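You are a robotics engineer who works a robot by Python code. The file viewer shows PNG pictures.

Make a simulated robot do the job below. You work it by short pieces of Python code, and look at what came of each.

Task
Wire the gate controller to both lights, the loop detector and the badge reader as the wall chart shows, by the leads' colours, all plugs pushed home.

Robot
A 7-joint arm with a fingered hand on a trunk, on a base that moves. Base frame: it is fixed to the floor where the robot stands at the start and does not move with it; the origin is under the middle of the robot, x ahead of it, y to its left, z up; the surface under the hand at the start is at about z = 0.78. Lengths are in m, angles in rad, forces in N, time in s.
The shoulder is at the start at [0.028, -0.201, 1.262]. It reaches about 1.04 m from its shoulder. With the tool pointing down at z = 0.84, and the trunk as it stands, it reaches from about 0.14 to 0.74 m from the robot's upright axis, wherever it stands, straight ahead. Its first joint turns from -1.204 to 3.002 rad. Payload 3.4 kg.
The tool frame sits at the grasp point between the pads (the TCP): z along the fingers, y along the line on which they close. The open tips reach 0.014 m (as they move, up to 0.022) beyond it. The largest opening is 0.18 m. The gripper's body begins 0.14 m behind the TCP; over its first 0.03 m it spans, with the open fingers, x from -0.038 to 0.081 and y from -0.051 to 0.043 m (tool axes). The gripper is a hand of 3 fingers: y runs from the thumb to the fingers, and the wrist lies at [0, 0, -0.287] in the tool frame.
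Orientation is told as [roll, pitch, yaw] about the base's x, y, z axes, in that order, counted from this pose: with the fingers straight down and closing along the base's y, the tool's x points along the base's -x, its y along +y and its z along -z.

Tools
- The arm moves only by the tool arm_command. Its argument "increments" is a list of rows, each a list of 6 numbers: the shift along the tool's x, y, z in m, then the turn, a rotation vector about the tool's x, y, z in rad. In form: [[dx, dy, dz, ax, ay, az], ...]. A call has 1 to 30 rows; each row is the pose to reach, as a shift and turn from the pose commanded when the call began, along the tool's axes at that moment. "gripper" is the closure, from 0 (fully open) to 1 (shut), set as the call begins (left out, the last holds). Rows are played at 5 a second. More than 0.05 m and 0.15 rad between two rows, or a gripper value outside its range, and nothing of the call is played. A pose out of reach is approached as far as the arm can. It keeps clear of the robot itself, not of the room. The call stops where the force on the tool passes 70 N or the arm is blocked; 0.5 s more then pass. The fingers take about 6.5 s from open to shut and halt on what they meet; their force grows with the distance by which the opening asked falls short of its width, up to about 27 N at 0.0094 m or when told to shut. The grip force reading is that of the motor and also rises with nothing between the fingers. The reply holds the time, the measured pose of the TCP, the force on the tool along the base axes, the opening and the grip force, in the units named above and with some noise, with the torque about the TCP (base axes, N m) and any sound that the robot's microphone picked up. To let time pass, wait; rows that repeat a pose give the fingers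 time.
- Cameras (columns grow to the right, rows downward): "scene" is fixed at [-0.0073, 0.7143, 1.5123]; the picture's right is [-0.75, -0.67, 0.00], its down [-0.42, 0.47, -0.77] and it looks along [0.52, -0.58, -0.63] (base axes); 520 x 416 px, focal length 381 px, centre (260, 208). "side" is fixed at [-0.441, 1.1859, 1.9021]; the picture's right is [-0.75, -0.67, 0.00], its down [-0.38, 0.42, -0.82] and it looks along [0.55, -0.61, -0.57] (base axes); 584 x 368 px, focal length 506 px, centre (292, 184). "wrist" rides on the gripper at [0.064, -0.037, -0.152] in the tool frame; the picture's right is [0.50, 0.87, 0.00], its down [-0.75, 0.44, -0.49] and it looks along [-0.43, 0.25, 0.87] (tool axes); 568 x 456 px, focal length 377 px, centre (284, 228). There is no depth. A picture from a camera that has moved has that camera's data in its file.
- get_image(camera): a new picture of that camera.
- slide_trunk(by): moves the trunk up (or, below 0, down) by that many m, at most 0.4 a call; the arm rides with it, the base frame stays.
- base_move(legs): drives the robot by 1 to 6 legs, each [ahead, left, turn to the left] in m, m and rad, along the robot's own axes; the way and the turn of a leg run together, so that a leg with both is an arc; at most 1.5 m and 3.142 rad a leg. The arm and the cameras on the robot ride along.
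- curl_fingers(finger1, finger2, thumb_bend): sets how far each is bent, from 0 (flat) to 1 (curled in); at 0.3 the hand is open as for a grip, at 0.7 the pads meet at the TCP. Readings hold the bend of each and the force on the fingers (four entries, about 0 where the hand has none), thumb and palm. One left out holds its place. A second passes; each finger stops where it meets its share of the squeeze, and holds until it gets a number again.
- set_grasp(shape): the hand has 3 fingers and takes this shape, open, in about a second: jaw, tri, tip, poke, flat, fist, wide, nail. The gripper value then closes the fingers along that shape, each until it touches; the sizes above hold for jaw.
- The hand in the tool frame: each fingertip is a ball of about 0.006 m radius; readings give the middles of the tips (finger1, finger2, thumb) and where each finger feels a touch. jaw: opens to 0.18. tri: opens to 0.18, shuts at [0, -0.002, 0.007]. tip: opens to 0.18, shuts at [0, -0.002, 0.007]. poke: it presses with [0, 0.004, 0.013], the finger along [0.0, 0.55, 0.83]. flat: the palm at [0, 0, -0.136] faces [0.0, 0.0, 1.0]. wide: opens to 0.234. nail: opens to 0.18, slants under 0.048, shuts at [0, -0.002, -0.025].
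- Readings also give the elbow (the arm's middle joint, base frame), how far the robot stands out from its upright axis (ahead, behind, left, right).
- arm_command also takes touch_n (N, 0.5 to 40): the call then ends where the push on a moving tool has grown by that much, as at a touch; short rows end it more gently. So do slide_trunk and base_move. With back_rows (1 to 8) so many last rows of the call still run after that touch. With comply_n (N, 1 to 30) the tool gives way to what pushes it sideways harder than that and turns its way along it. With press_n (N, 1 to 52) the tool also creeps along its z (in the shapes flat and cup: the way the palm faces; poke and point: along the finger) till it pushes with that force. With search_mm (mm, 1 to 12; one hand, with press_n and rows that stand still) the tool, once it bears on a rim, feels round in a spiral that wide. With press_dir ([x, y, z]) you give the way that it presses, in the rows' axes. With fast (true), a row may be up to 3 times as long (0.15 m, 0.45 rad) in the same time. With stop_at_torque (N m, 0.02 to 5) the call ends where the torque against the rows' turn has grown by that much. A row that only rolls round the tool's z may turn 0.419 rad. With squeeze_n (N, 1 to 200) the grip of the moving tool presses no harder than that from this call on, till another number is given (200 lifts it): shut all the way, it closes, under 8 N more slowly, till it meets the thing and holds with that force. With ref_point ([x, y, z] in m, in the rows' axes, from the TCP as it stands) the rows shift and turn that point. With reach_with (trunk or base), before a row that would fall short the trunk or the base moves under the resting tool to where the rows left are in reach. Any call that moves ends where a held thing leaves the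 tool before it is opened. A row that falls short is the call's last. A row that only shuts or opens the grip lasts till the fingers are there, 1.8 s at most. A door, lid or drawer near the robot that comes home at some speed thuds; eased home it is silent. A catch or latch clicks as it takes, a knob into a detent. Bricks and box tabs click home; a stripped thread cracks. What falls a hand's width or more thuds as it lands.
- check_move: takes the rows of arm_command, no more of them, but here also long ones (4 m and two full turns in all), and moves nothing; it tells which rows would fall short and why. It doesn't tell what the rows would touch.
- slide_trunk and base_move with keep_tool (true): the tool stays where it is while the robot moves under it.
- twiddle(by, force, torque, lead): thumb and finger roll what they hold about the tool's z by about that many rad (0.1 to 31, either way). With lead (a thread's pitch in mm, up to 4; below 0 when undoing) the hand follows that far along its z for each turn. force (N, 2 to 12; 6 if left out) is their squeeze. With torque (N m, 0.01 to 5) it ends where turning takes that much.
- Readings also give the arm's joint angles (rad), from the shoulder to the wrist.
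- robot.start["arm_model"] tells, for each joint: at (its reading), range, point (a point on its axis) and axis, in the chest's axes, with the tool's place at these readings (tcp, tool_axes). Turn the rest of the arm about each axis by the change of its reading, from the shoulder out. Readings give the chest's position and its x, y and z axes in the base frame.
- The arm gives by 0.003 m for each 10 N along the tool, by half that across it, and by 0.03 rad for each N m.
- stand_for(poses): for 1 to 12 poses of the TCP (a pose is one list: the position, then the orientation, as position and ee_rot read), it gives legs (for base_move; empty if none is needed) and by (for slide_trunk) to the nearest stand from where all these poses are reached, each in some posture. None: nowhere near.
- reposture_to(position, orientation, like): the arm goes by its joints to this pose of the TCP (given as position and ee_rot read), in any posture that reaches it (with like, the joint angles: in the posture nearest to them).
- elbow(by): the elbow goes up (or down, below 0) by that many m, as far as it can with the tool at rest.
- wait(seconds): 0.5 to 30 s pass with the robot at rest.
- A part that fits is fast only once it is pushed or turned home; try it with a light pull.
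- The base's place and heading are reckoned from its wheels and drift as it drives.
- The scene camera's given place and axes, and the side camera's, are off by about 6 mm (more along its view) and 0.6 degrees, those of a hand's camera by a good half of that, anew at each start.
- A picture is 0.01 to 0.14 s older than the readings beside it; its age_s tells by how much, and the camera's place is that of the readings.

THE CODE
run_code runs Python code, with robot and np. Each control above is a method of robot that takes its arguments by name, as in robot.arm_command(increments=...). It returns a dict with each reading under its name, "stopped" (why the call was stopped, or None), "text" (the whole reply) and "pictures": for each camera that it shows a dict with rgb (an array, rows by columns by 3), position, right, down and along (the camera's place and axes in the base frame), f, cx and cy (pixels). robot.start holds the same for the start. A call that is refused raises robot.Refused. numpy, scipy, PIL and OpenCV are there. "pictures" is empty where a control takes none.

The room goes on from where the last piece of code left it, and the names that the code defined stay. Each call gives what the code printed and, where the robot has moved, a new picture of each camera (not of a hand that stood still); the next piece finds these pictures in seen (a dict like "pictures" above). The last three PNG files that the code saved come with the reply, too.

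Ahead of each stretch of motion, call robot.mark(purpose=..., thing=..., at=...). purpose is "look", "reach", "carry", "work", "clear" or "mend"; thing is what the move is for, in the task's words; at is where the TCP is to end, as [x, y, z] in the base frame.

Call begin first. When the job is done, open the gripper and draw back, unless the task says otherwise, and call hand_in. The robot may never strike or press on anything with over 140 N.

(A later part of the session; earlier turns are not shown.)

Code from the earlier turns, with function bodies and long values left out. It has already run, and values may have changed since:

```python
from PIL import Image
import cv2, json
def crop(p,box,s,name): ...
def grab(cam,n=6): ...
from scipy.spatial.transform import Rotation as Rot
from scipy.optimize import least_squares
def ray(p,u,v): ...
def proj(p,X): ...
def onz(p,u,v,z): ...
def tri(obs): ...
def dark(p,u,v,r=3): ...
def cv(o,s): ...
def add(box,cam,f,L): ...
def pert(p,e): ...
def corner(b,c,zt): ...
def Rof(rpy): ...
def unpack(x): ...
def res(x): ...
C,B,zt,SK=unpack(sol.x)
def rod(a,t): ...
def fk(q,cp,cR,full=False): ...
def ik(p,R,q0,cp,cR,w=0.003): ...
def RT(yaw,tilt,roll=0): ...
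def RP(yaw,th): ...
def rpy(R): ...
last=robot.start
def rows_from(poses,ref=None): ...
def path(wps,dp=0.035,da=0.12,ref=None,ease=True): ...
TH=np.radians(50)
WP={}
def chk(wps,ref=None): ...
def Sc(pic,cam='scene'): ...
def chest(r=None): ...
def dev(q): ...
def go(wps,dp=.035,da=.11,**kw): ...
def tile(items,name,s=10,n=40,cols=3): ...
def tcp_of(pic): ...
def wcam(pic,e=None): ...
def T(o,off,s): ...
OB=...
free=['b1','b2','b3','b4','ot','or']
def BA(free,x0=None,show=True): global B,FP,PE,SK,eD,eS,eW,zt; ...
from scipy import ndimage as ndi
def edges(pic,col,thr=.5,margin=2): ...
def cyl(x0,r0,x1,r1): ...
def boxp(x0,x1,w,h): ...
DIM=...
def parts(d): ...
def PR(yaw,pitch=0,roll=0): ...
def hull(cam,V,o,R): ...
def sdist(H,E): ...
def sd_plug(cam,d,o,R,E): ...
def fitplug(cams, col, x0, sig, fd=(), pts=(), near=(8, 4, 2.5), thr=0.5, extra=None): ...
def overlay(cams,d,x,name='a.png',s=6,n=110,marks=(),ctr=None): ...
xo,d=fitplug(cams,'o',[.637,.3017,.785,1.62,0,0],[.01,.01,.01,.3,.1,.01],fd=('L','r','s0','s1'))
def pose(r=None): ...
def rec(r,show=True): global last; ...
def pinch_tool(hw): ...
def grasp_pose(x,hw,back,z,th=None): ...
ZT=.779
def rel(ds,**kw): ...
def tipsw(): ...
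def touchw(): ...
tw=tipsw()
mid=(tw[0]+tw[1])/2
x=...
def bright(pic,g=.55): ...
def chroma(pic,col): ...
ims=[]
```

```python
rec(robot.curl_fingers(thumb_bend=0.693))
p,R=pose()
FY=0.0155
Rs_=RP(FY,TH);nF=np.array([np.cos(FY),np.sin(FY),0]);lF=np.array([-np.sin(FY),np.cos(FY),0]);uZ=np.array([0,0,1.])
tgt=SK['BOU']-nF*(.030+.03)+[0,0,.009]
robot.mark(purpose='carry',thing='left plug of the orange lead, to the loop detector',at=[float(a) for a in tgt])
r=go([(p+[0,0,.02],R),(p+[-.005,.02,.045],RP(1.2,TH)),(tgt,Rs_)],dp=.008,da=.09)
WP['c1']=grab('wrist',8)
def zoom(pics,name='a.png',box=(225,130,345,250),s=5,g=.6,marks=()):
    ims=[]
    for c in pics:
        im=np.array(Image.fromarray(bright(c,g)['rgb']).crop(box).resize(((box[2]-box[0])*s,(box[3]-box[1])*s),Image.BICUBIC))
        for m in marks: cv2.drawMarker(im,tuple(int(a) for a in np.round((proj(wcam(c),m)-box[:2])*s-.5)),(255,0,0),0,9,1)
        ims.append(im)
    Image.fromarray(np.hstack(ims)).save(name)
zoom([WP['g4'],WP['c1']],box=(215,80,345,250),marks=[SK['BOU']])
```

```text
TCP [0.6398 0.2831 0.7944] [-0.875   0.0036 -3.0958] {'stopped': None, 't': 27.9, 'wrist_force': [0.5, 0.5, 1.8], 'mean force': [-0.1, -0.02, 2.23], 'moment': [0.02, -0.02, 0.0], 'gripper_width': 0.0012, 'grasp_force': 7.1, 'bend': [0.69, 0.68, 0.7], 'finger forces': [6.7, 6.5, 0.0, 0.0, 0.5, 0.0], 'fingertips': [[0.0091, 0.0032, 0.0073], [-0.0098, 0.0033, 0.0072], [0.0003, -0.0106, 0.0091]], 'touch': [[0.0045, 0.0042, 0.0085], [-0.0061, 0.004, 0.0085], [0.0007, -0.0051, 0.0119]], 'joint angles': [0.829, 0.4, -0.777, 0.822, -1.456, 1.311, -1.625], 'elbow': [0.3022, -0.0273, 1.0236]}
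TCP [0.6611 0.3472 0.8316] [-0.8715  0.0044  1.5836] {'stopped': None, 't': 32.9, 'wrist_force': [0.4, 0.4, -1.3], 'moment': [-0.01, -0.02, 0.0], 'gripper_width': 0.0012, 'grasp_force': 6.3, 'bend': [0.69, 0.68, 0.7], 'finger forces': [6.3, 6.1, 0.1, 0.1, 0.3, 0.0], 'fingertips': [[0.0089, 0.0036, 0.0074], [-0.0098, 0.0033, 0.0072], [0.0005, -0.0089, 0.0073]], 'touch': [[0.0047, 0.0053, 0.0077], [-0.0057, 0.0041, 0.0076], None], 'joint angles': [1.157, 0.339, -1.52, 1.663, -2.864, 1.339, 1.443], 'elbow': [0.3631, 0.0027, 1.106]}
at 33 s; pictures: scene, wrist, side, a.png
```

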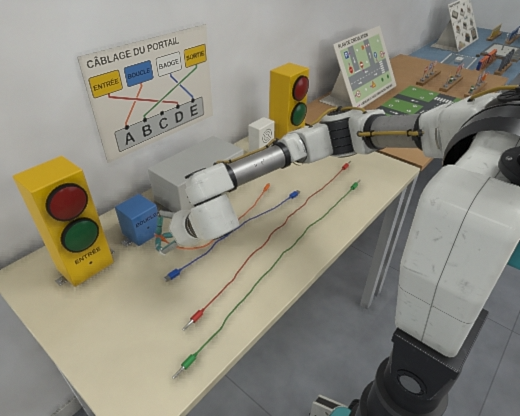

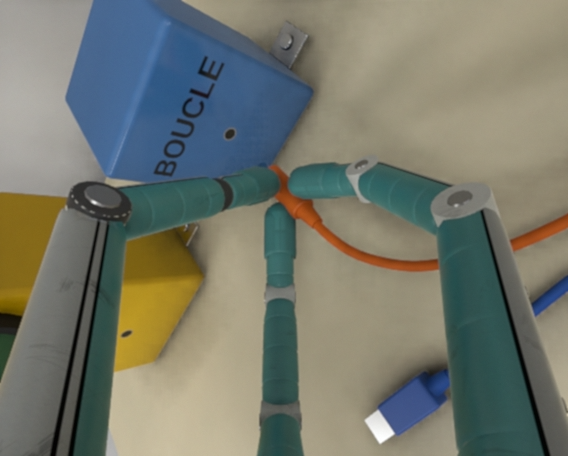

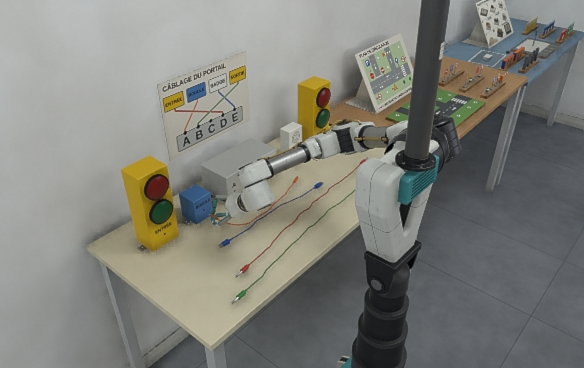

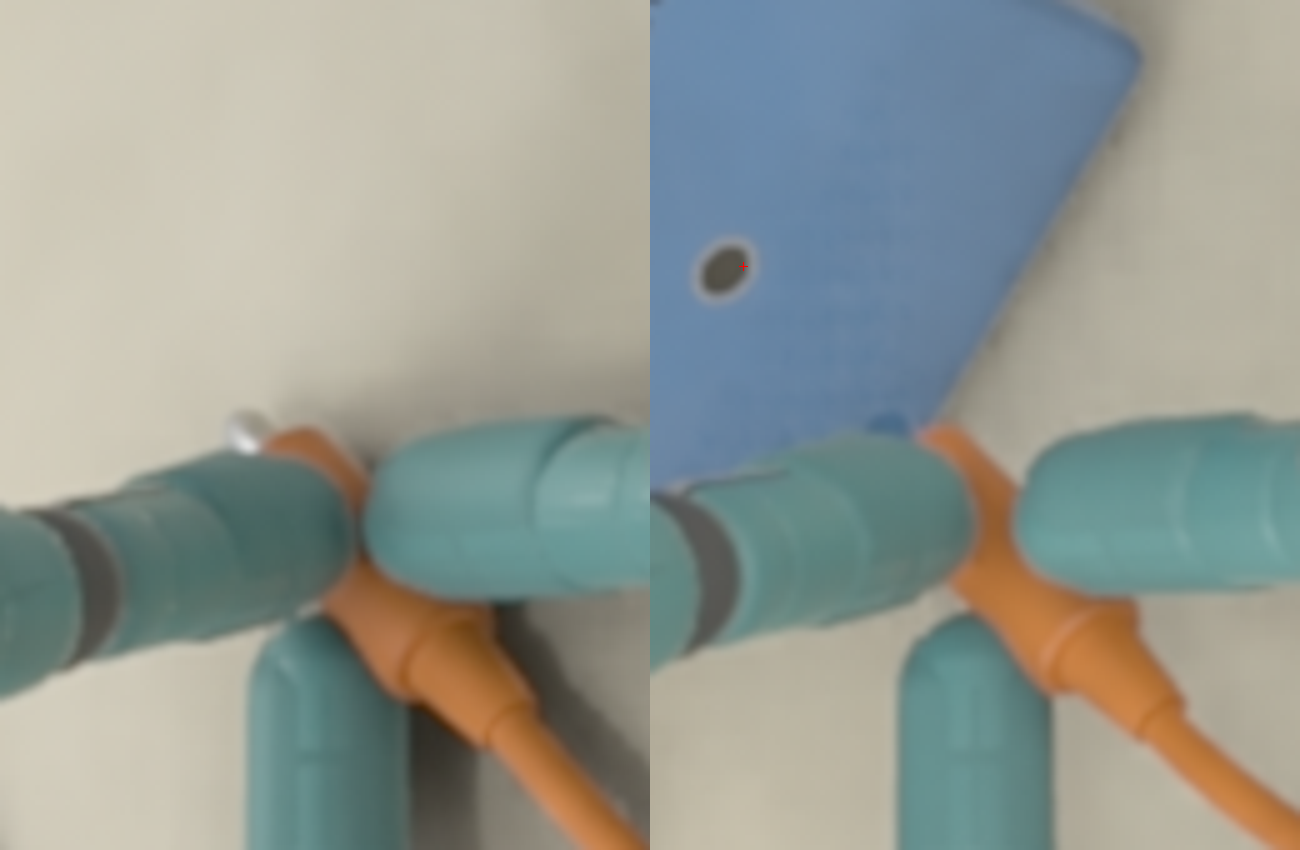

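```python
def blob(pic,u,v,r=12):
    g=pic['f32'].mean(2);i,j=int(v),int(u);w=g[i-r:i+r+1,j-r:j+r+1];w=cv2.resize(w,None,fx=8,fy=8,interpolation=cv2.INTER_CUBIC)
    bg=np.median(np.r_[w[0],w[-1],w[:,0],w[:,-1]]);c=w[r*8-8:r*8+16,r*8-8:r*8+16];m=w<(bg+c.min())/2;lab,_=ndi.label(m)
    k=np.unravel_index(c.argmin(),c.shape);m=lab==lab[r*8-8+k[0],r*8-8+k[1]];yy,xx=np.nonzero(m)
    return j-r+(xx.mean()+.5)/8,i-r+(yy.mean()+.5)/8
OB.append(('c1','BOU',*blob(WP['c1'],230,134),.3));OB.append(('c1','ENT',*blob(WP['c1'],126,334),.3))
print(OB[-2:])
BA(free)
zoom([WP['g1'],WP['c1']],box=(250,150,335,240),s=8)
```

```text
[('c1', 'BOU', np.float64(229.98428589942975), np.float64(134.126166407465), 0.3), ('c1', 'ENT', np.float64(126.59221869328493), np.float64(333.8964950090744), 0.3)]
w1 b2 [ 1.3825 -0.1295]
w1 b4 [ 1.1292 -0.3779]
w5 ot [-0.6684 -0.9681]
w1 or [-0.7072  0.0587]
w2 or [ 0.722  -0.1669]
w5 or [-0.6517 -0.1365]
ft [-0.0006  0.0003 -0.0006 -0.0004 -0.0002  0.0011  0.0004 -0.0005  0.0006 -0.0002  0.0012] [np.float64(-0.2738350710051426), np.float64(0.3390972021904304), np.float64(-0.30575142920251136)]
rms 0.6030795278630462 eW [-0.0028  0.0016  0.0007  0.0049  0.0029 -0.0035] [0.0006 0.0004 0.0009 0.0012 0.0018 0.0019] b [-0.0027  0.0018 -0.0043] rb 0.006158972804110113 zt 0.780717480604961 0.001394965375144353
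[[-0.0001 -0.0003 -0.0005 -0.0003  0.0003 -0.0001]
 [ 0.      0.0001  0.0002  0.0013 -0.0005  0.0004]
 [ 0.0003 -0.0001  0.      0.     -0.0006 -0.0004]
 [-0.     -0.0001 -0.     -0.0002  0.      0.0001]
 [-0.      0.0004  0.0002  0.0004  0.0001 -0.0001]]
ENT [0.72   0.5192 0.0225 0.108  0.0868 0.2877]
BOU [0.7228 0.3491 0.0059 0.0771 0.0791 0.0959]
CTL [0.7258 0.0983 0.0146 0.2667 0.1386 0.1159]
BAD [ 0.7294 -0.1517  0.0127  0.0795  0.0471  0.1565]
SOR [ 0.7324 -0.322   0.0193  0.1083  0.0861  0.286 ]
ENT [0.72   0.5192 0.8228]
BOU [0.7228 0.3491 0.8226]
A [0.7243 0.1985 0.8229]
B [0.725  0.1484 0.8229]
C [0.7258 0.0983 0.8229]
D [0.7265 0.0482 0.8229]
E [ 0.7272 -0.0019  0.8229]
BAD [ 0.7294 -0.1517  0.823 ]
SOR [ 0.7324 -0.322   0.8218]
gR [ 0.427  -0.2452  0.7877]
rR [ 0.5117 -0.3279  0.7877]
bR [ 0.5476 -0.0757  0.7857]
oR [ 0.6602 -0.172   0.7857]
oL [0.6374 0.2902 0.7857]
bL [0.5695 0.3896 0.7857]
rL [0.4308 0.4335 0.7877]
gL [0.36   0.5169 0.7877]
b1 [0.5777 0.3998 0.7905]
b2 [0.5641 0.4012 0.7902]
b3 [0.5756 0.3744 0.7895]
b4 [0.5626 0.3749 0.7899]
ot [0.637  0.3111 0.7863]
or [0.6387 0.2767 0.7849]
at 33 s; pictures: a.png
```

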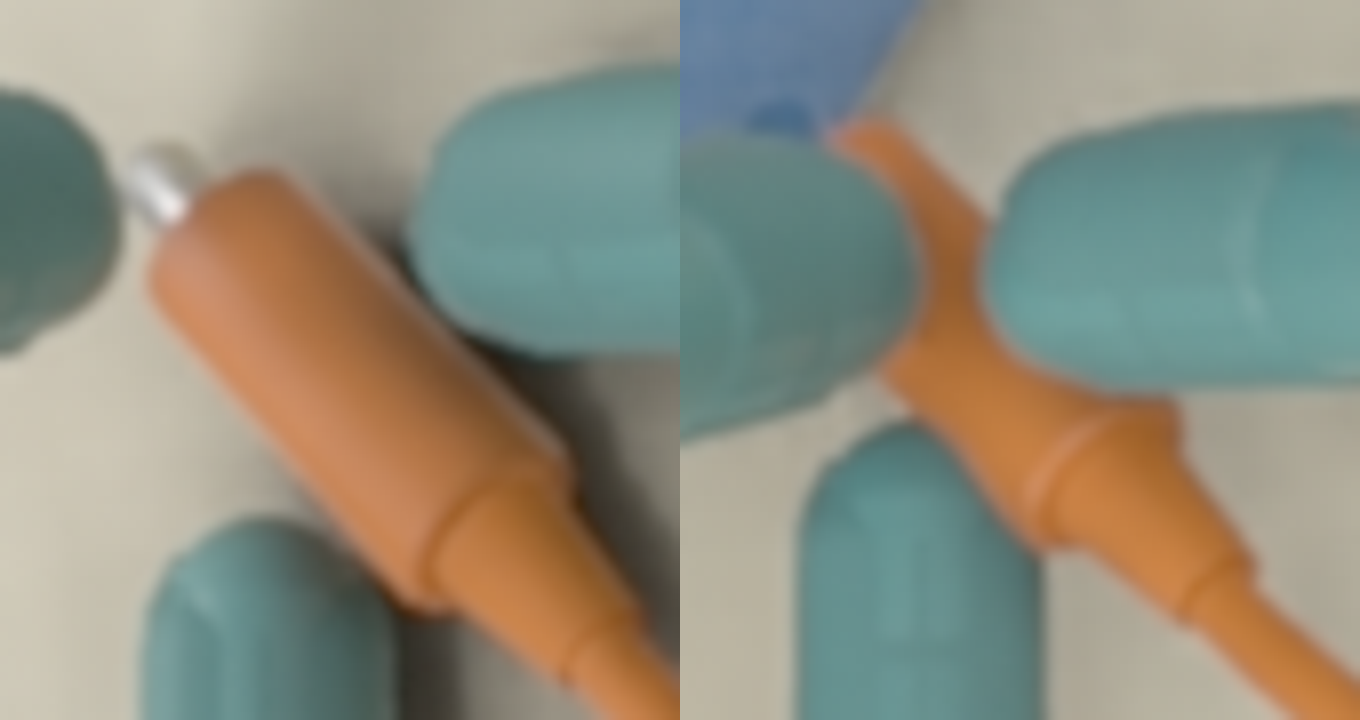

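```python
def fitpts(views,col,x0,sig,fd=(),extra=None):
    # views: (cam,[(part,u,v)...])
    x0=np.array(x0,float);x=np.r_[x0,[DIM[col][k] for k in fd]]
    dd=lambda x:{**DIM[col],**dict(zip(fd,x[6:]))}
    def f(x):
        R=PR(*x[3:6]);r=[]
        for c,L in views:
            L=np.array(L,float)
            for i,V in enumerate(parts(dd(x))):
                E=L[L[:,0]==i,1:]
                if len(E):r.append(sdist(hull(c,V,x[:3],R),E))
        return np.concatenate(r)
    def g(x): return np.r_[f(x)/.4,(x[:6]-x0)/sig,(x[6:]-[DIM[col][k] for k in fd])/.003,extra(x[:3],PR(*x[3:6])) if extra else []]
    s=least_squares(g,x,x_scale=np.r_[[.001]*3,[.03]*3,[.001]*len(fd)],loss='soft_l1',f_scale=2);x=s.x
    print('fit',x[:6],{k:round(float(v),4) for k,v in zip(fd,x[6:])},'rms',round(np.sqrt(np.mean(f(x)**2)),2),'sd',np.sqrt(np.diag(np.linalg.inv(s.jac.T@s.jac)))[:6])
    return x[:6],dd(x)
def mk(f,body=(),relief=(),pin=()): return [(i,*f(*uv)) for i,L in enumerate((body,relief,pin)) for uv in L]
xo,_=fitplug([wcam(WP[k]) for k in('w2','w3','w5','g1')],'o',xo,[.01,.01,.01,.3,.005,.01])
Lg=mk(T((250,150),(0,0),8),[(255,168),(148,272),(185,212),(300,190),(400,290),(560,455),(574,480),(200,350),(300,470),(400,590),(430,613)],[(637,612),(568,688),(500,645),(605,555)],[(165,141),(127,180),(138,153),(200,165),(145,215)])
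xg,d=fitpts([(wcam(WP['g1']),Lg)],'o',xo,[.01,.01,.0001,.3,.005,.01],fd=('L','r','s0','s1','sl','pl','pr'));DIM['o']=d
Lc=mk(T((250,150),(680,0),8),[(872,119),(845,127),(900,137),(960,203),(885,378),(940,443),(1020,535),(1050,549),(1181,425),(1172,403)],[(1255,570),(1185,624),(1120,578),(1220,510)],[(785,98),(748,118),(815,108)])
p,R=pose();mid=p+R@np.array([-.0004,.004,.008])
xh,_=fitpts([(wcam(WP['c1']),Lc)],'o',np.r_[mid+nF*.017,FY,0,0],[.005,.005,.005,.02,.2,.001],extra=lambda o,R:np.array([((mid-o)@R[:,1])/.0004,((mid-o)@R[:,2])/.001]))
print(PR(*xh[3:]).T@(mid-xh[:3]),'tip-socket',xh[:3]+PR(*xh[3:])[:,0]*d['pl']-SK['BOU'])
overlay([wcam(WP['c1'])],d,xh,s=8,n=100)
```

```text
fit [ 0.6372  0.3033  0.7845  1.629  -0.0132  0.0054] bias -0.09 {} n [97, 142, 77, 228] rms 0.65 sd [0.     0.0001 0.0001 0.0019 0.0038 0.0099]
fit [ 0.6372  0.3038  0.7845  1.6262 -0.0132  0.0053] {'L': 0.028, 'r': 0.0058, 's0': 0.0051, 's1': 0.0023, 'sl': 0.0119, 'pl': 0.0084, 'pr': 0.0023} rms 0.26 sd [0.0001 0.0002 0.0001 0.0042 0.005  0.01  ]
fit [ 0.6851  0.3488  0.821   0.0529 -0.0485 -0.    ] {} rms 0.55 sd [0.0005 0.0003 0.0006 0.0067 0.013  0.001 ]
[-0.0206 -0.0001  0.0013] tip-socket [-0.0293  0.0002 -0.002 ]
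at 33 s; pictures: a.png
```

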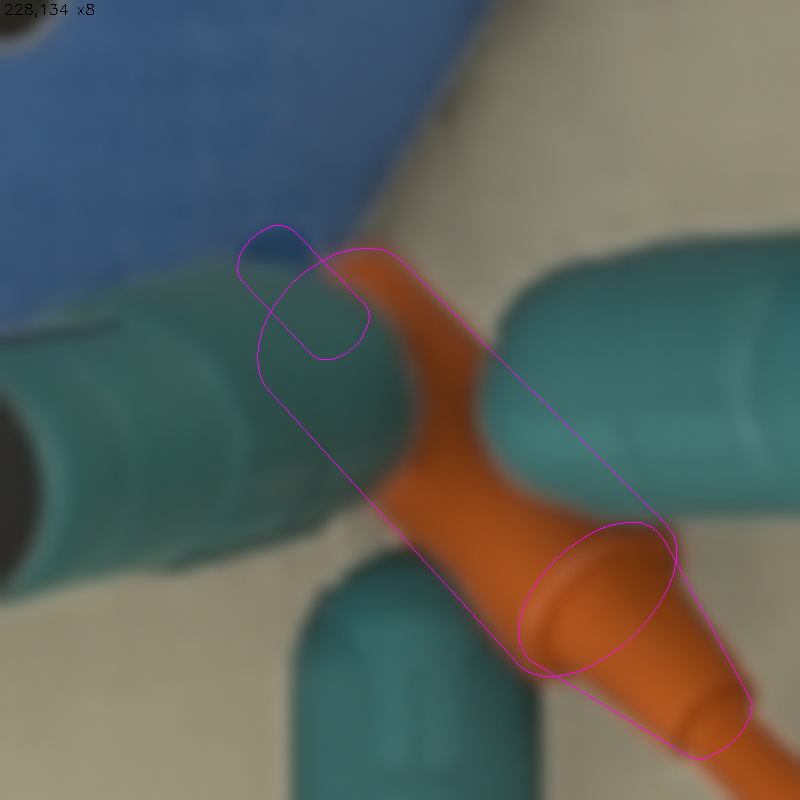

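```python
def onface(pic,u,v,P0):
    c=wcam(pic);d=ray(c,u,v);return c['position']+d*((P0-c['position'])@nF)/(d@nF)
def inhand(x,col,pic):
    p,R=tcp_of(pic);Rp=PR(*x[3:]);return R.T@(x[:3]+Rp[:,0]*DIM[col]['pl']-p),R.T@Rp
def aim(tipT,Rh,P): return P-Rh@tipT,Rh
sk=onface(WP['c1'],*blob(WP['c1'],230,134),SK['BOU']);print(sk)
tipT,RpT=inhand(xh,'o',WP['c1']);print(tipT)
p,R=pose();Rh=Rot.from_rotvec(-lF*.035-uZ*.02).as_matrix()@R
robot.mark(purpose='carry',thing='left plug of the orange lead, to the loop detector',at=[float(a) for a in aim(tipT,Rh,sk)[0]])
r=go([aim(tipT,Rh,sk-nF*.005)],dp=.006)
WP['c2']=grab('wrist',8)
tip=last['p']+last['R']@tipT;print(tip-sk)
zoom([WP['c2']],box=(230,130,330,240),s=9,marks=[sk,tip])
```

```text
[0.7228 0.3494 0.8235]
[-0.0017 -0.0125  0.0319]
TCP [0.6853 0.3475 0.8325] [-0.9045  0.0037  1.5659] {'stopped': None, 't': 34.2, 'wrist_force': [-0.1, -0.8, -1.1], 'moment': [-0.02, -0.01, 0.01], 'gripper_width': 0.0012, 'grasp_force': 6.1, 'bend': [0.69, 0.68, 0.7], 'finger forces': [6.1, 6.2, 0.0, 0.1, 0.2, 0.0], 'fingertips': [[0.0089, 0.0036, 0.0074], [-0.0098, 0.0033, 0.0072], [0.0005, -0.0089, 0.0073]], 'touch': [[0.0049, 0.0055, 0.0084], [-0.0062, 0.0034, 0.0079], None], 'joint angles': [1.208, 0.305, -1.578, 1.59, -2.861, 1.299, 1.496], 'elbow': [0.3746, 0.0157, 1.1162]}
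[-0.0047 -0.0004 -0.0008]
at 34 s; pictures: scene, wrist, side, a.png
```

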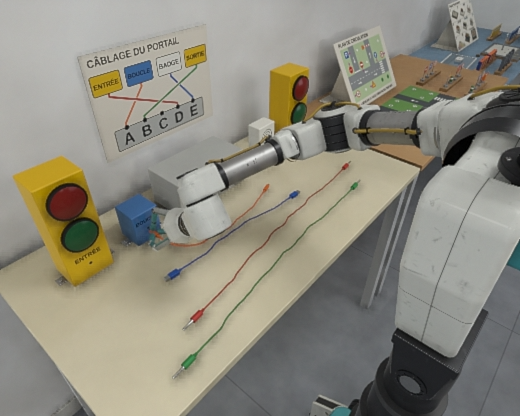

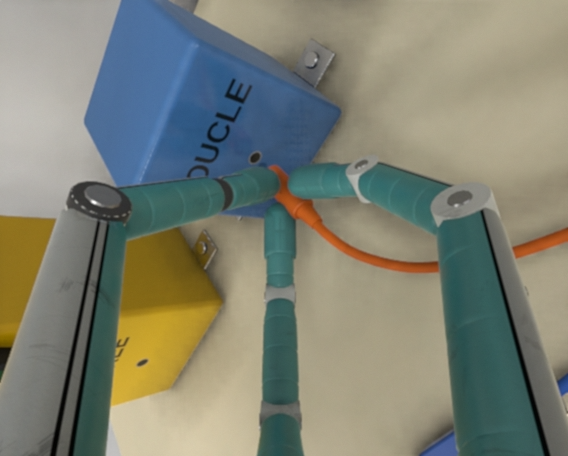

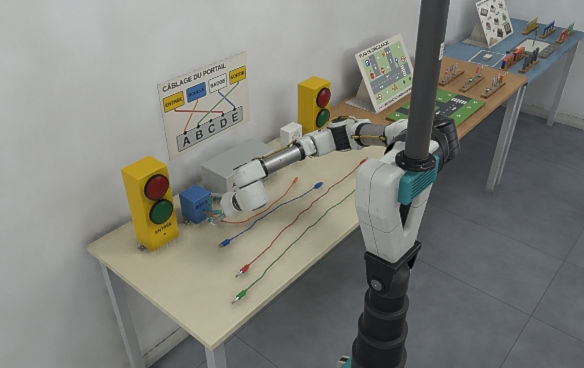

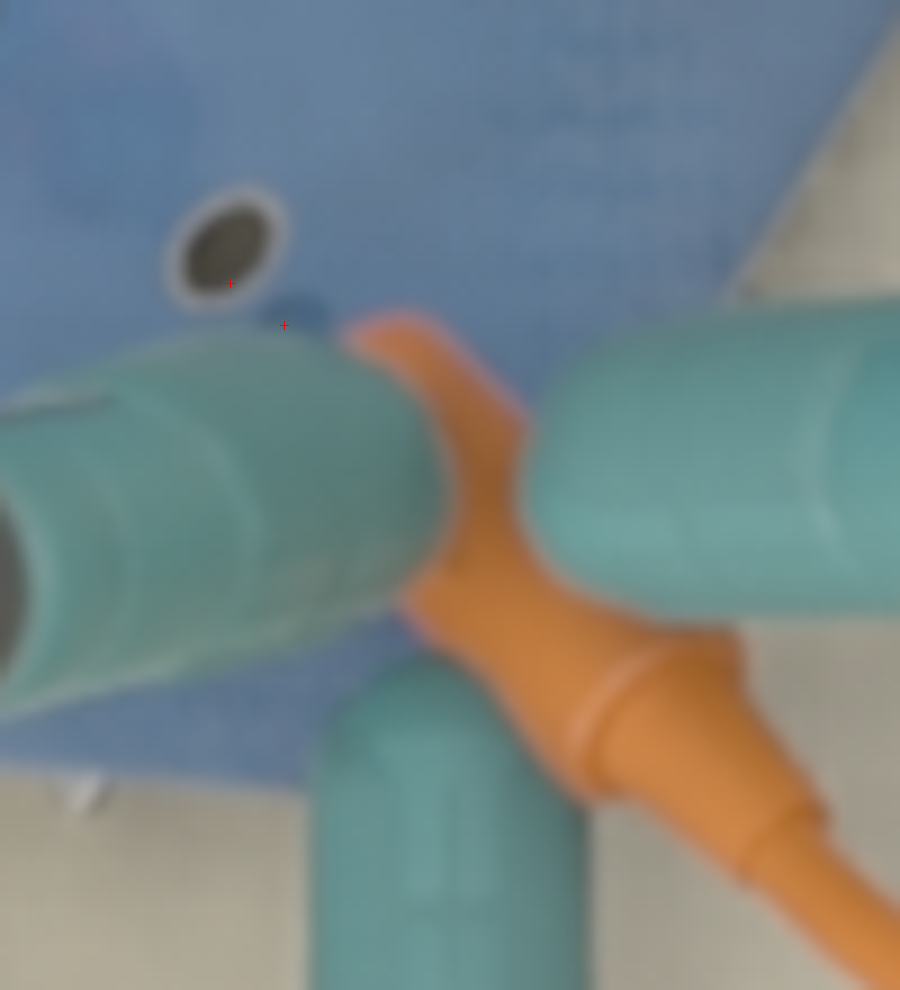

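```python
uv=blob(WP['c2'],255,158);c=wcam(WP['c2'])
print(uv,onface(WP['c2'],*uv,SK['BOU'])-tip,onz(c,*uv,.8232)-tip)
ages=[robot.get_image(camera='wrist')['pictures']['wrist'] for i in range(6)]
for a in ages: a['f32']=a['rgb'].astype(np.float32);print(a['age_s'],np.round(blob(a,255,158),1))
e=(onface(WP['c2'],*uv,SK['BOU'])*.35+onz(c,*uv,.8232)*.65)-tip;lat=e-nF*(e@nF);gap=e@nF;print(lat,gap)
robot.mark(purpose='work',thing='orange plug into the loop detector',at=[float(a) for a in last['p']+e+nF*.0085])
r=rel([lat+nF*s for s in np.arange(.002,gap+.0051,.001)],touch_n=2.0)
WP['c3']=grab('wrist',8)
tip=last['p']+last['R']@tipT;print(tip-sk)
zoom([WP['c3']],box=(230,130,330,240),s=9,marks=[sk,tip])
```

```text
(np.float64(255.07239462863018), np.float64(157.91565471601132)) [ 0.0047 -0.0014  0.0023] [ 0.0066 -0.0006  0.0005]
0.106 [255.1 157.9]
0.106 [255.1 157.9]
0.106 [255.1 157.9]
0.106 [255.1 157.9]
0.106 [255.1 157.9]
0.106 [255.1 157.9]
[ 0.     -0.0009  0.0012] 0.005885208220331237
TCP [0.6899 0.3462 0.8347] [-0.905   0.0045  1.5675] {'stopped': "stopped in row 8: the force on the tool changed by as much as was asked; the commanded pose now lies on the row's line, as far along as the tool got", 't': 36.3, 'wrist_force': [-0.7, -0.6, 0.7], 'moment': [0.01, 0.0, 0.04], 'gripper_width': 0.001, 'grasp_force': 6.5, 'bend': [0.68, 0.68, 0.7], 'finger forces': [6.6, 6.5, 0.0, 0.0, 0.0, 0.0], 'fingertips': [[0.0089, 0.0036, 0.0074], [-0.0105, 0.0035, 0.0067], [0.0005, -0.0089, 0.0073]], 'touch': [[0.0047, 0.0051, 0.0083], [-0.006, 0.0055, 0.0082], None], 'joint angles': [1.258, 0.295, -1.637, 1.566, -2.824, 1.271, 1.534], 'elbow': [0.3791, 0.0181, 1.1318], 'stopped in row 8': "the force on the tool changed by as much as was asked; the commanded pose now lies on the row's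 line, as far along as the tool got"}
[-0.0001 -0.0016  0.0014]
at 36 s; pictures: scene, wrist, side, a.png
```

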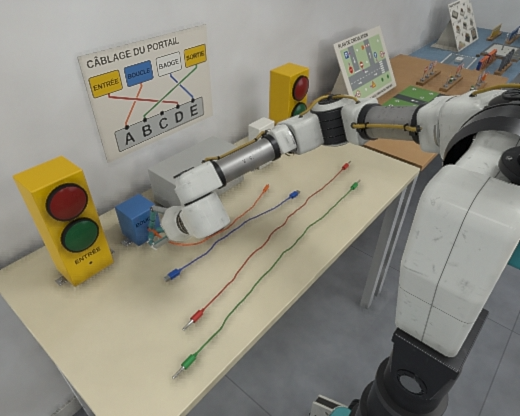

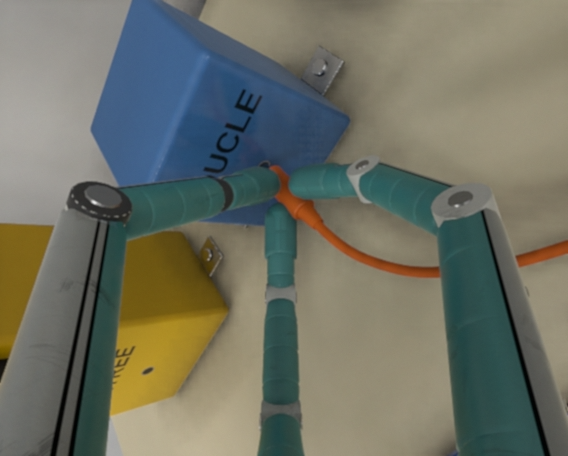

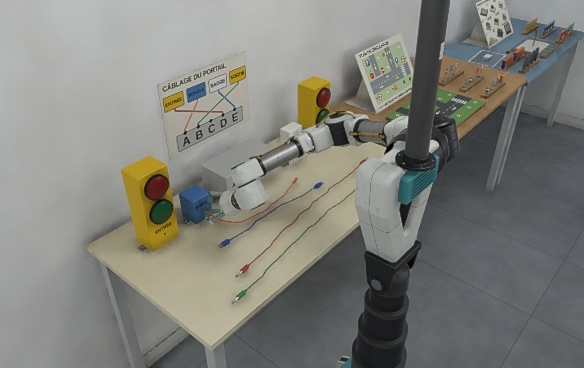

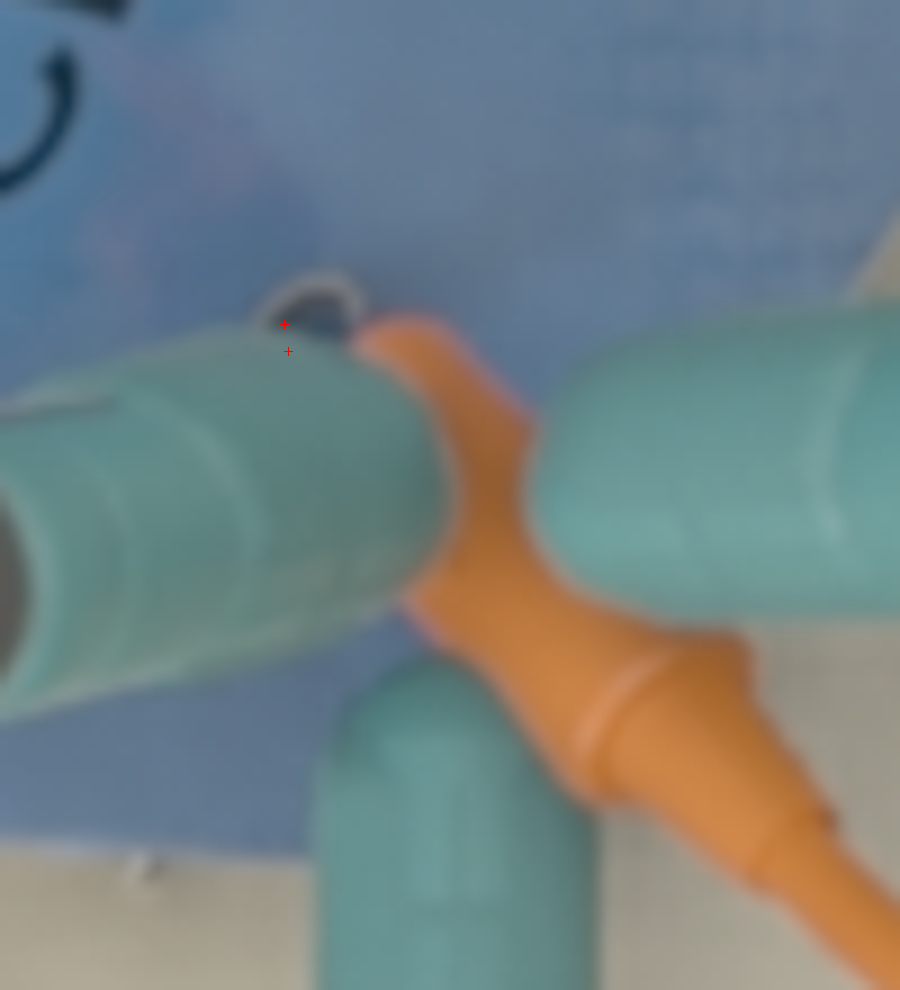

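```python
lat=np.array([0,0,-.0007])
r=rel([lat+nF*s for s in np.arange(0,.0141,.001)],touch_n=6.0)
WP['c4']=grab('wrist',8)
tip=last['p']+last['R']@tipT;print(tip-sk)
zoom([WP['c4']],box=(230,130,330,240),s=9,marks=[sk,tip])
```

```text
TCP [0.6956 0.3477 0.8339] [-0.9038  0.0022  1.5661] {'stopped': "stopped in row 11: the force on the tool changed by as much as was asked; the commanded pose now lies on the row's line, as far along as the tool got", 't': 39.0, 'wrist_force': [-1.7, -0.4, 0.4], 'moment': [0.0, 0.03, -0.04], 'gripper_width': 0.0007, 'grasp_force': 5.1, 'bend': [0.69, 0.69, 0.7], 'finger forces': [5.6, 5.8, 0.0, 0.0, 0.0, 0.0], 'fingertips': [[0.0086, 0.004, 0.0068], [-0.0087, 0.004, 0.0072], [0.0005, -0.0089, 0.0073]], 'touch': [[0.0041, 0.006, 0.0087], [-0.0059, 0.006, 0.0096], None], 'joint angles': [1.257, 0.291, -1.632, 1.546, -2.822, 1.258, 1.525], 'elbow': [0.3817, 0.0232, 1.1313], 'stopped in row 11': "the force on the tool changed by as much as was asked; the commanded pose now lies on the row's line, as far along as the tool got"}
[ 0.0056 -0.0002  0.0005]
at 39 s; pictures: scene, wrist, side, a.png
```

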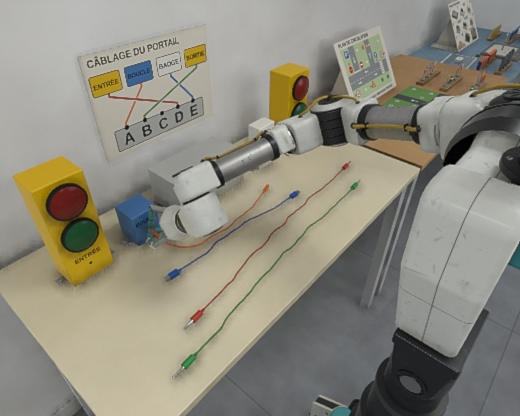

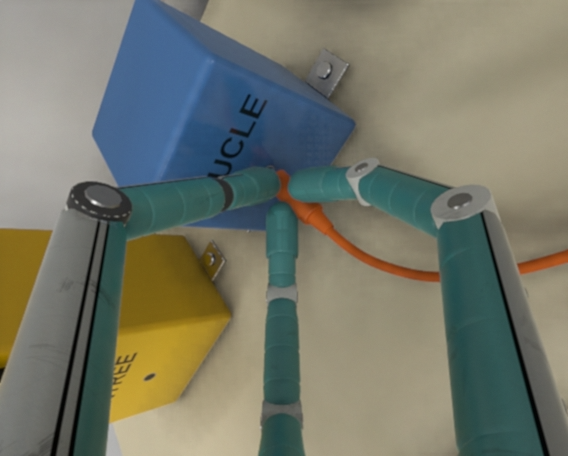

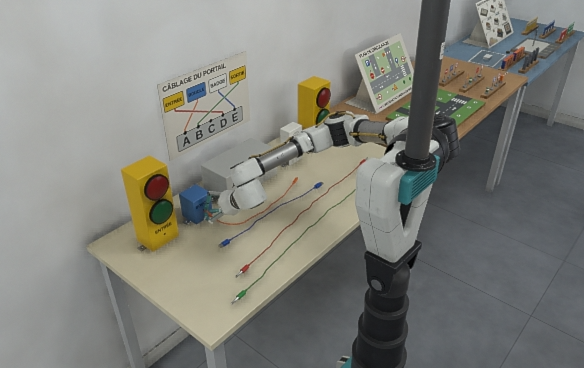

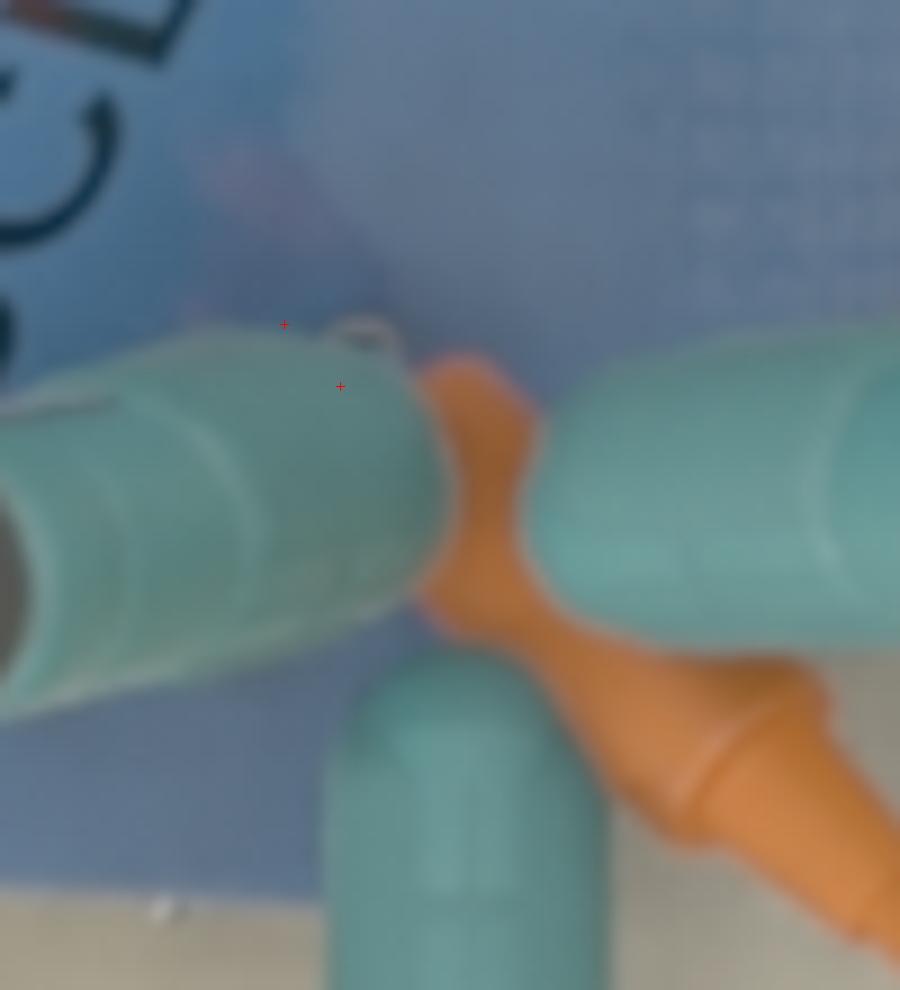

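```python
def fmask(pic):
    m=np.zeros((456,568),np.uint8)
    for poly in [[(0,456),(40,175),(110,170),(215,165),(250,150),(345,150),(375,145),(450,175),(520,180),(568,456),(440,456),(430,228),(345,206),(335,240),(306,232),(308,456),(252,456),(258,208),(135,245),(120,456)]]:
        cv2.fillPoly(m,[np.array(poly)],1)
    return m>0
def hp(pic):
    g=np.log(pic['f32']@[.3,.59,.11]+10);return ndi.gaussian_filter(g,.8)-ndi.gaussian_filter(g,4)
def track(ref,new,P0,lr=(-.03,.03),zr=(.008,.04),rs=.0015):
    a,b=np.meshgrid(np.arange(*lr,.0005),np.arange(*zr,.0005));X=P0+a.reshape(-1,1)*lF+b.reshape(-1,1)*uZ
    c0,c1=wcam(ref),wcam(new);fm=ndi.binary_dilation(fmask(ref),iterations=5).astype(float)
    samp=lambda I,u,o=1:ndi.map_coordinates(I,[u[:,1]-.5,u[:,0]-.5],order=o,cval=1)
    ok=(samp(fm,proj(c0,X))==0)&(samp(fm,proj(c1,X))==0);X=X[ok];e=np.zeros(6);p=tcp_of(new)[0]
    cam=lambda e:pert(c1,np.r_[e[:3]+np.cross(e[3:],c1['position']-p),e[3:]])
    for sg in(2,0):
        I0,I1=[ndi.gaussian_filter(hp(q),sg) for q in(ref,new)];t=samp(I0,proj(c0,X));t=t/t.std()
        def f(e):
            v=samp(I1,proj(cam(e),X));return np.r_[(v/v.std()-t)/.6,e[:3]/.003,e[3:]/rs]
        s=least_squares(f,e,x_scale=.001,diff_step=None);e=s.x
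    return p+e[:3],e,np.sqrt(np.mean(s.fun**2))*.6
for k in('c1','c2','c3','c4'): print(k,*track(WP['c1'],WP[k],SK['BOU']))
zoom([WP['c3'],WP['c4']],box=(250,150,335,240),s=8)
```

```text
c1 [0.6611 0.3472 0.8316] [0. 0. 0. 0. 0. 0.] 0.0
c2 [0.6836 0.3486 0.8327] [-0.0017  0.0012  0.0001  0.0001  0.001  -0.0004] 0.2090489277798492
c3 [0.6905 0.3478 0.8344] [ 0.0006  0.0016 -0.0003  0.0004  0.0008 -0.0005] 0.22623154055034023
c4 [0.6952 0.3479 0.8341] [-0.0004  0.0002  0.0002 -0.0015  0.0001  0.0009] 0.2489042554043089
at 39 s; pictures: a.png
```

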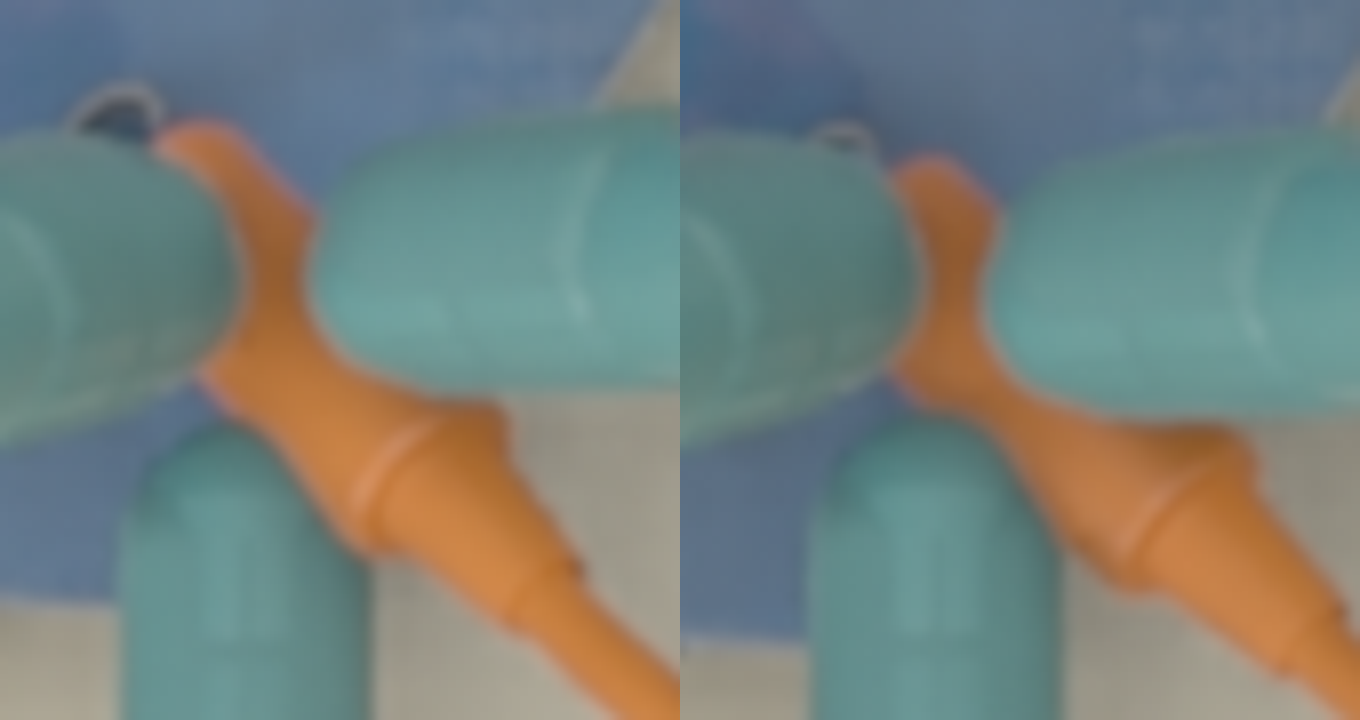

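```python
Lc=mk(T((250,150),(680,0),8),[(935,154),(900,168),(965,172),(995,205),(888,372),(1065,535),(1110,582),(1135,591),(1260,460),(1245,432)],[(1345,612),(1282,676),(1210,627),(1305,545)])
p,R=pose();mid=p+R@np.array([-.0003,.004,.007])
xh4,_=fitpts([(wcam(WP['c4']),Lc)],'o',np.r_[mid+nF*.017,FY,0,0],[.005,.005,.005,.02,.2,.001],extra=lambda o,R:np.array([((mid-o)@R[:,1])/.0003]))
print(PR(*xh4[3:]).T@(mid-xh4[:3]),'tip-socket',xh4[:3]+PR(*xh4[3:])[:,0]*DIM['o']['pl']-sk+[-.0004,.0002,.0002])
overlay([wcam(WP['c4'])],DIM['o'],xh4,s=8,n=100,marks=tipsw())
```

```text
fit [0.7161 0.3485 0.8227 0.0284 0.079  0.    ] {} rms 0.37 sd [0.0005 0.0002 0.0006 0.0101 0.0252 0.001 ]
[-0.0171 -0.0001  0.005 ] tip-socket [ 0.0013 -0.0004  0.0001]
at 39 s; pictures: a.png
```

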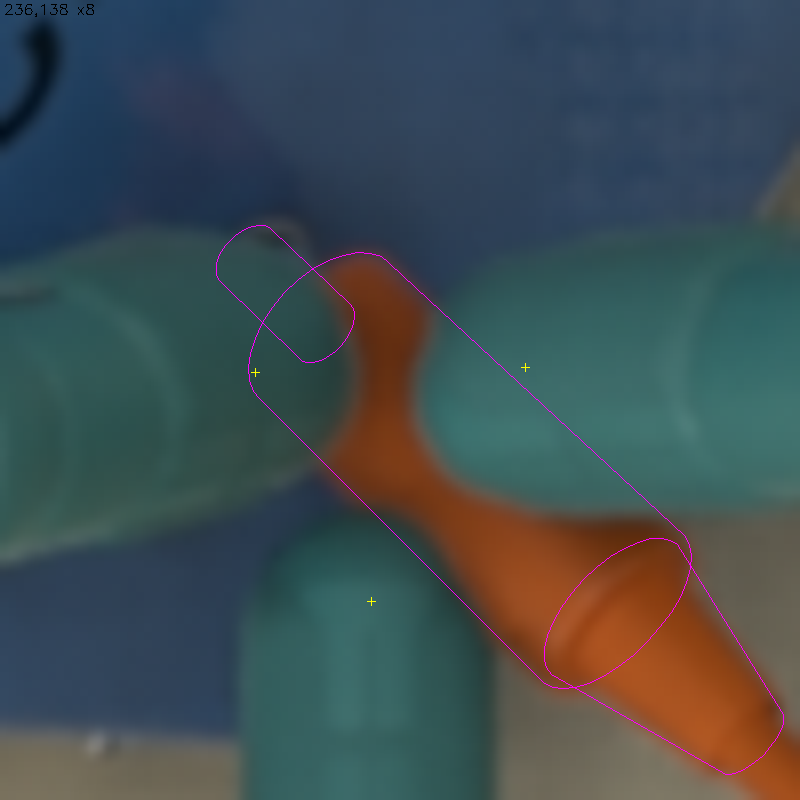

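```python
p,R=pose();tg=np.array([.668,.312,.806])
robot.mark(purpose='mend',thing='left plug of the orange lead, slipped in the fingers',at=[.668,.312,.799])
go([(p-nF*.008,R),(tg+[0,.005,.008],R),(tg,R)],dp=.007)
rel([[0,0,-s] for s in np.arange(.0015,.0106,.0015)],touch_n=1.5)
WP['s1']=grab('wrist',8)
zoom([WP['s1']],box=(230,130,350,250),s=7)
```

```text
TCP [0.668  0.3107 0.8052] [-0.9062  0.0029  1.5663] {'stopped': None, 't': 41.3, 'wrist_force': [0.1, -0.1, 0.1], 'moment': [0.03, -0.02, 0.02], 'gripper_width': 0.0005, 'grasp_force': 5.4, 'bend': [0.69, 0.69, 0.7], 'finger forces': [5.4, 5.5, 0.0, 0.0, 0.0, 0.0], 'fingertips': [[0.0086, 0.004, 0.0068], [-0.0087, 0.0031, 0.007], [0.0005, -0.0089, 0.0073]], 'touch': [[0.005, 0.0071, 0.0117], [-0.006, 0.0059, 0.0132], None], 'joint angles': [1.258, 0.367, -1.728, 1.648, -2.864, 1.255, 1.628], 'elbow': [0.3756, -0.0078, 1.1349]}
TCP [0.668  0.3109 0.7993] [-0.9039  0.0045  1.5659] {'stopped': "stopped in row 6: the force on the tool changed by as much as was asked; the commanded pose now lies on the row's line, as far along as the tool got", 't': 43.1, 'wrist_force': [0.1, 0.6, 0.7], 'moment': [0.03, -0.03, 0.03], 'gripper_width': 0.0, 'grasp_force': 6.2, 'bend': [0.69, 0.69, 0.7], 'finger forces': [6.0, 6.0, 0.1, 0.0, 0.0, 0.1], 'fingertips': [[0.0083, 0.0035, 0.0071], [-0.0087, 0.0031, 0.007], [0.0005, -0.0089, 0.0073]], 'touch': [[0.0051, 0.0063, 0.0118], [-0.0059, 0.0048, 0.0121], None], 'joint angles': [1.272, 0.356, -1.759, 1.634, -2.859, 1.243, 1.655], 'elbow': [0.3753, -0.0029, 1.1356], 'stopped in row 6': "the force on the tool changed by as much as was asked; the commanded pose now lies on the row's line, as far along as the tool got"}
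at 43 s; pictures: scene, wrist, side, a.png
```

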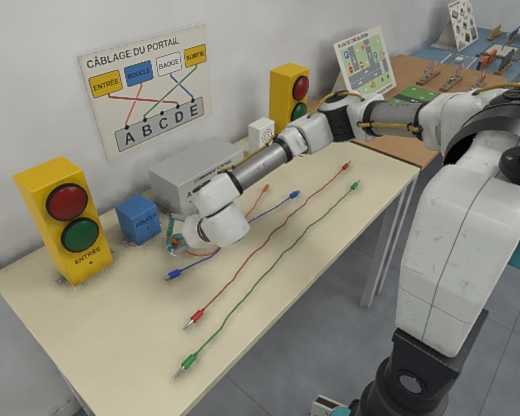

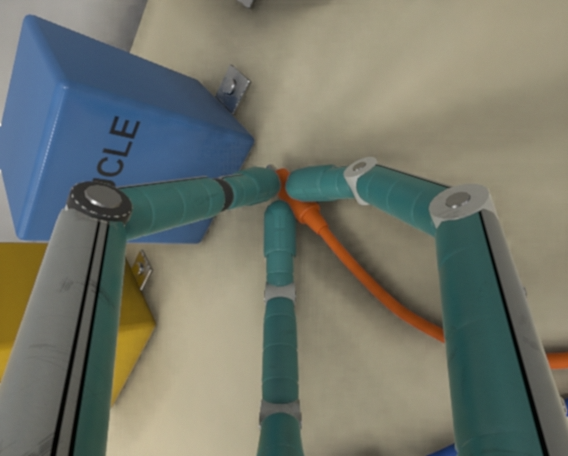

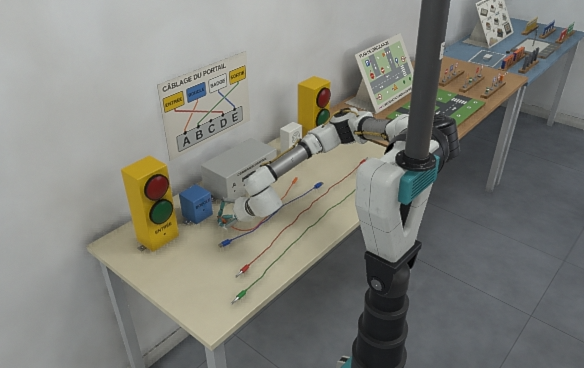

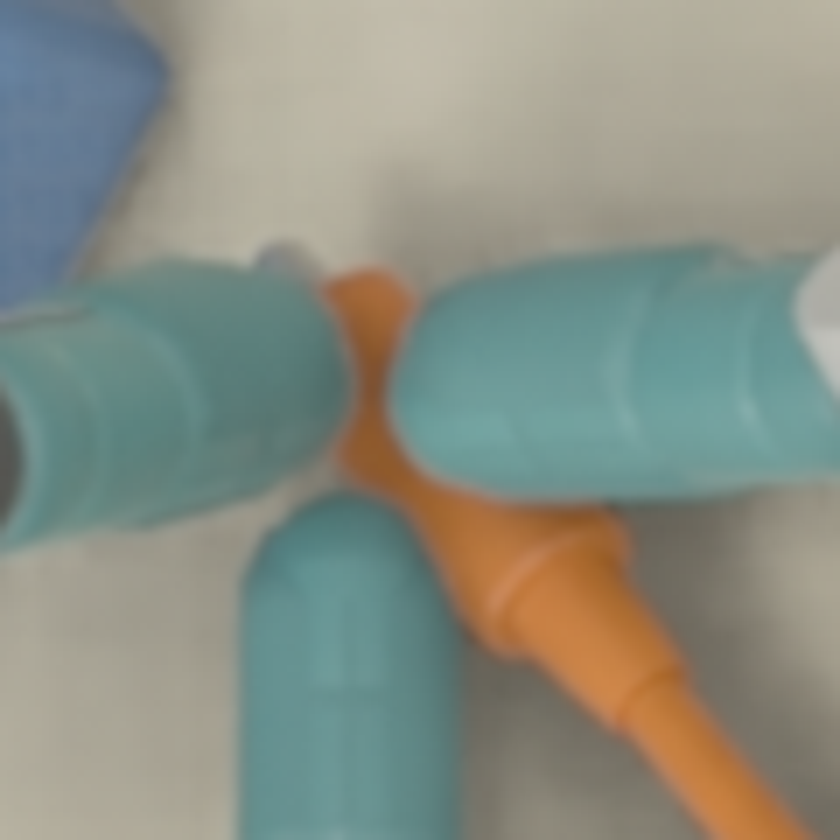

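```python
p,R=pose();mid=p+R@np.array([0,.0033,.007])
TH=np.radians(60)
xs=np.r_[mid+nF*.0175,rpy(R)[2]-np.pi/2,0,0]
gp,gR=grasp_pose(xs,.0058,.021,ZT+.0062);print(gp)
ps=[(p,R),(p,R)]+path([(gp+[0,0,.004],gR)],da=.05)
rows=rows_from(ps);print(robot.check_move(increments=rows)['text'])
chk([(gp,gR),(SK['BOU']-nF*.02+[0,0,.007],gR)])
r=rec(robot.arm_command(increments=rows,gripper=0.885))
WP['s2']=grab('wrist',8)
xs[2]=ZT+.0058
x,_=fitplug([wcam(WP['s2'])],'o',xs,[.005,.005,.0001,.3,.002,.001])
overlay([wcam(WP['s2'])],DIM['o'],x,s=7,n=140,marks=tipsw());print(tipsw())
```

```text
[0.6651 0.3112 0.7949]
every row is in reach
fingertips at the last pose, as now bent (base frame): [[0.67, 0.303, 0.793], [0.67, 0.32, 0.793], [0.676, 0.311, 0.803]]
1 every row is in reach
fingertips at the last pose, as now bent (base frame): [[0.707, 0.34, 0.824], [0.707, 0.357, 0.824], [0.714, 0.348, 0.834]]
TCP [0.6656 0.3117 0.7997] [-1.0492 -0.002   1.5645] {'stopped': None, 't': 45.6, 'wrist_force': [-0.5, 0.9, 0.3], 'moment': [0.01, 0.0, -0.02], 'gripper_width': 0.0211, 'grasp_force': 0.1, 'bend': [0.66, 0.65, 0.65], 'finger forces': [0.0, 0.2, 0.0, 0.0, 0.0, 0.0], 'fingertips': [[0.0137, 0.0082, 0.0068], [-0.0151, 0.0083, 0.0065], [0.0002, -0.0171, 0.0075]], 'joint angles': [1.513, 0.145, -2.217, 1.634, -2.866, 1.269, 2.152], 'elbow': [0.4063, 0.0718, 1.2115]}
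fit [ 0.6934  0.3148  0.7848 -0.0561  0.0002 -0.    ] bias 0.3 {} n [181] rms 0.3 sd [0.0001 0.0001 0.0001 0.0027 0.002  0.001 ]
[[0.6673 0.298  0.7892]
 [0.6671 0.3268 0.7893]
 [0.6806 0.3114 0.8108]]
at 46 s; pictures: scene, wrist, side, a.png
```

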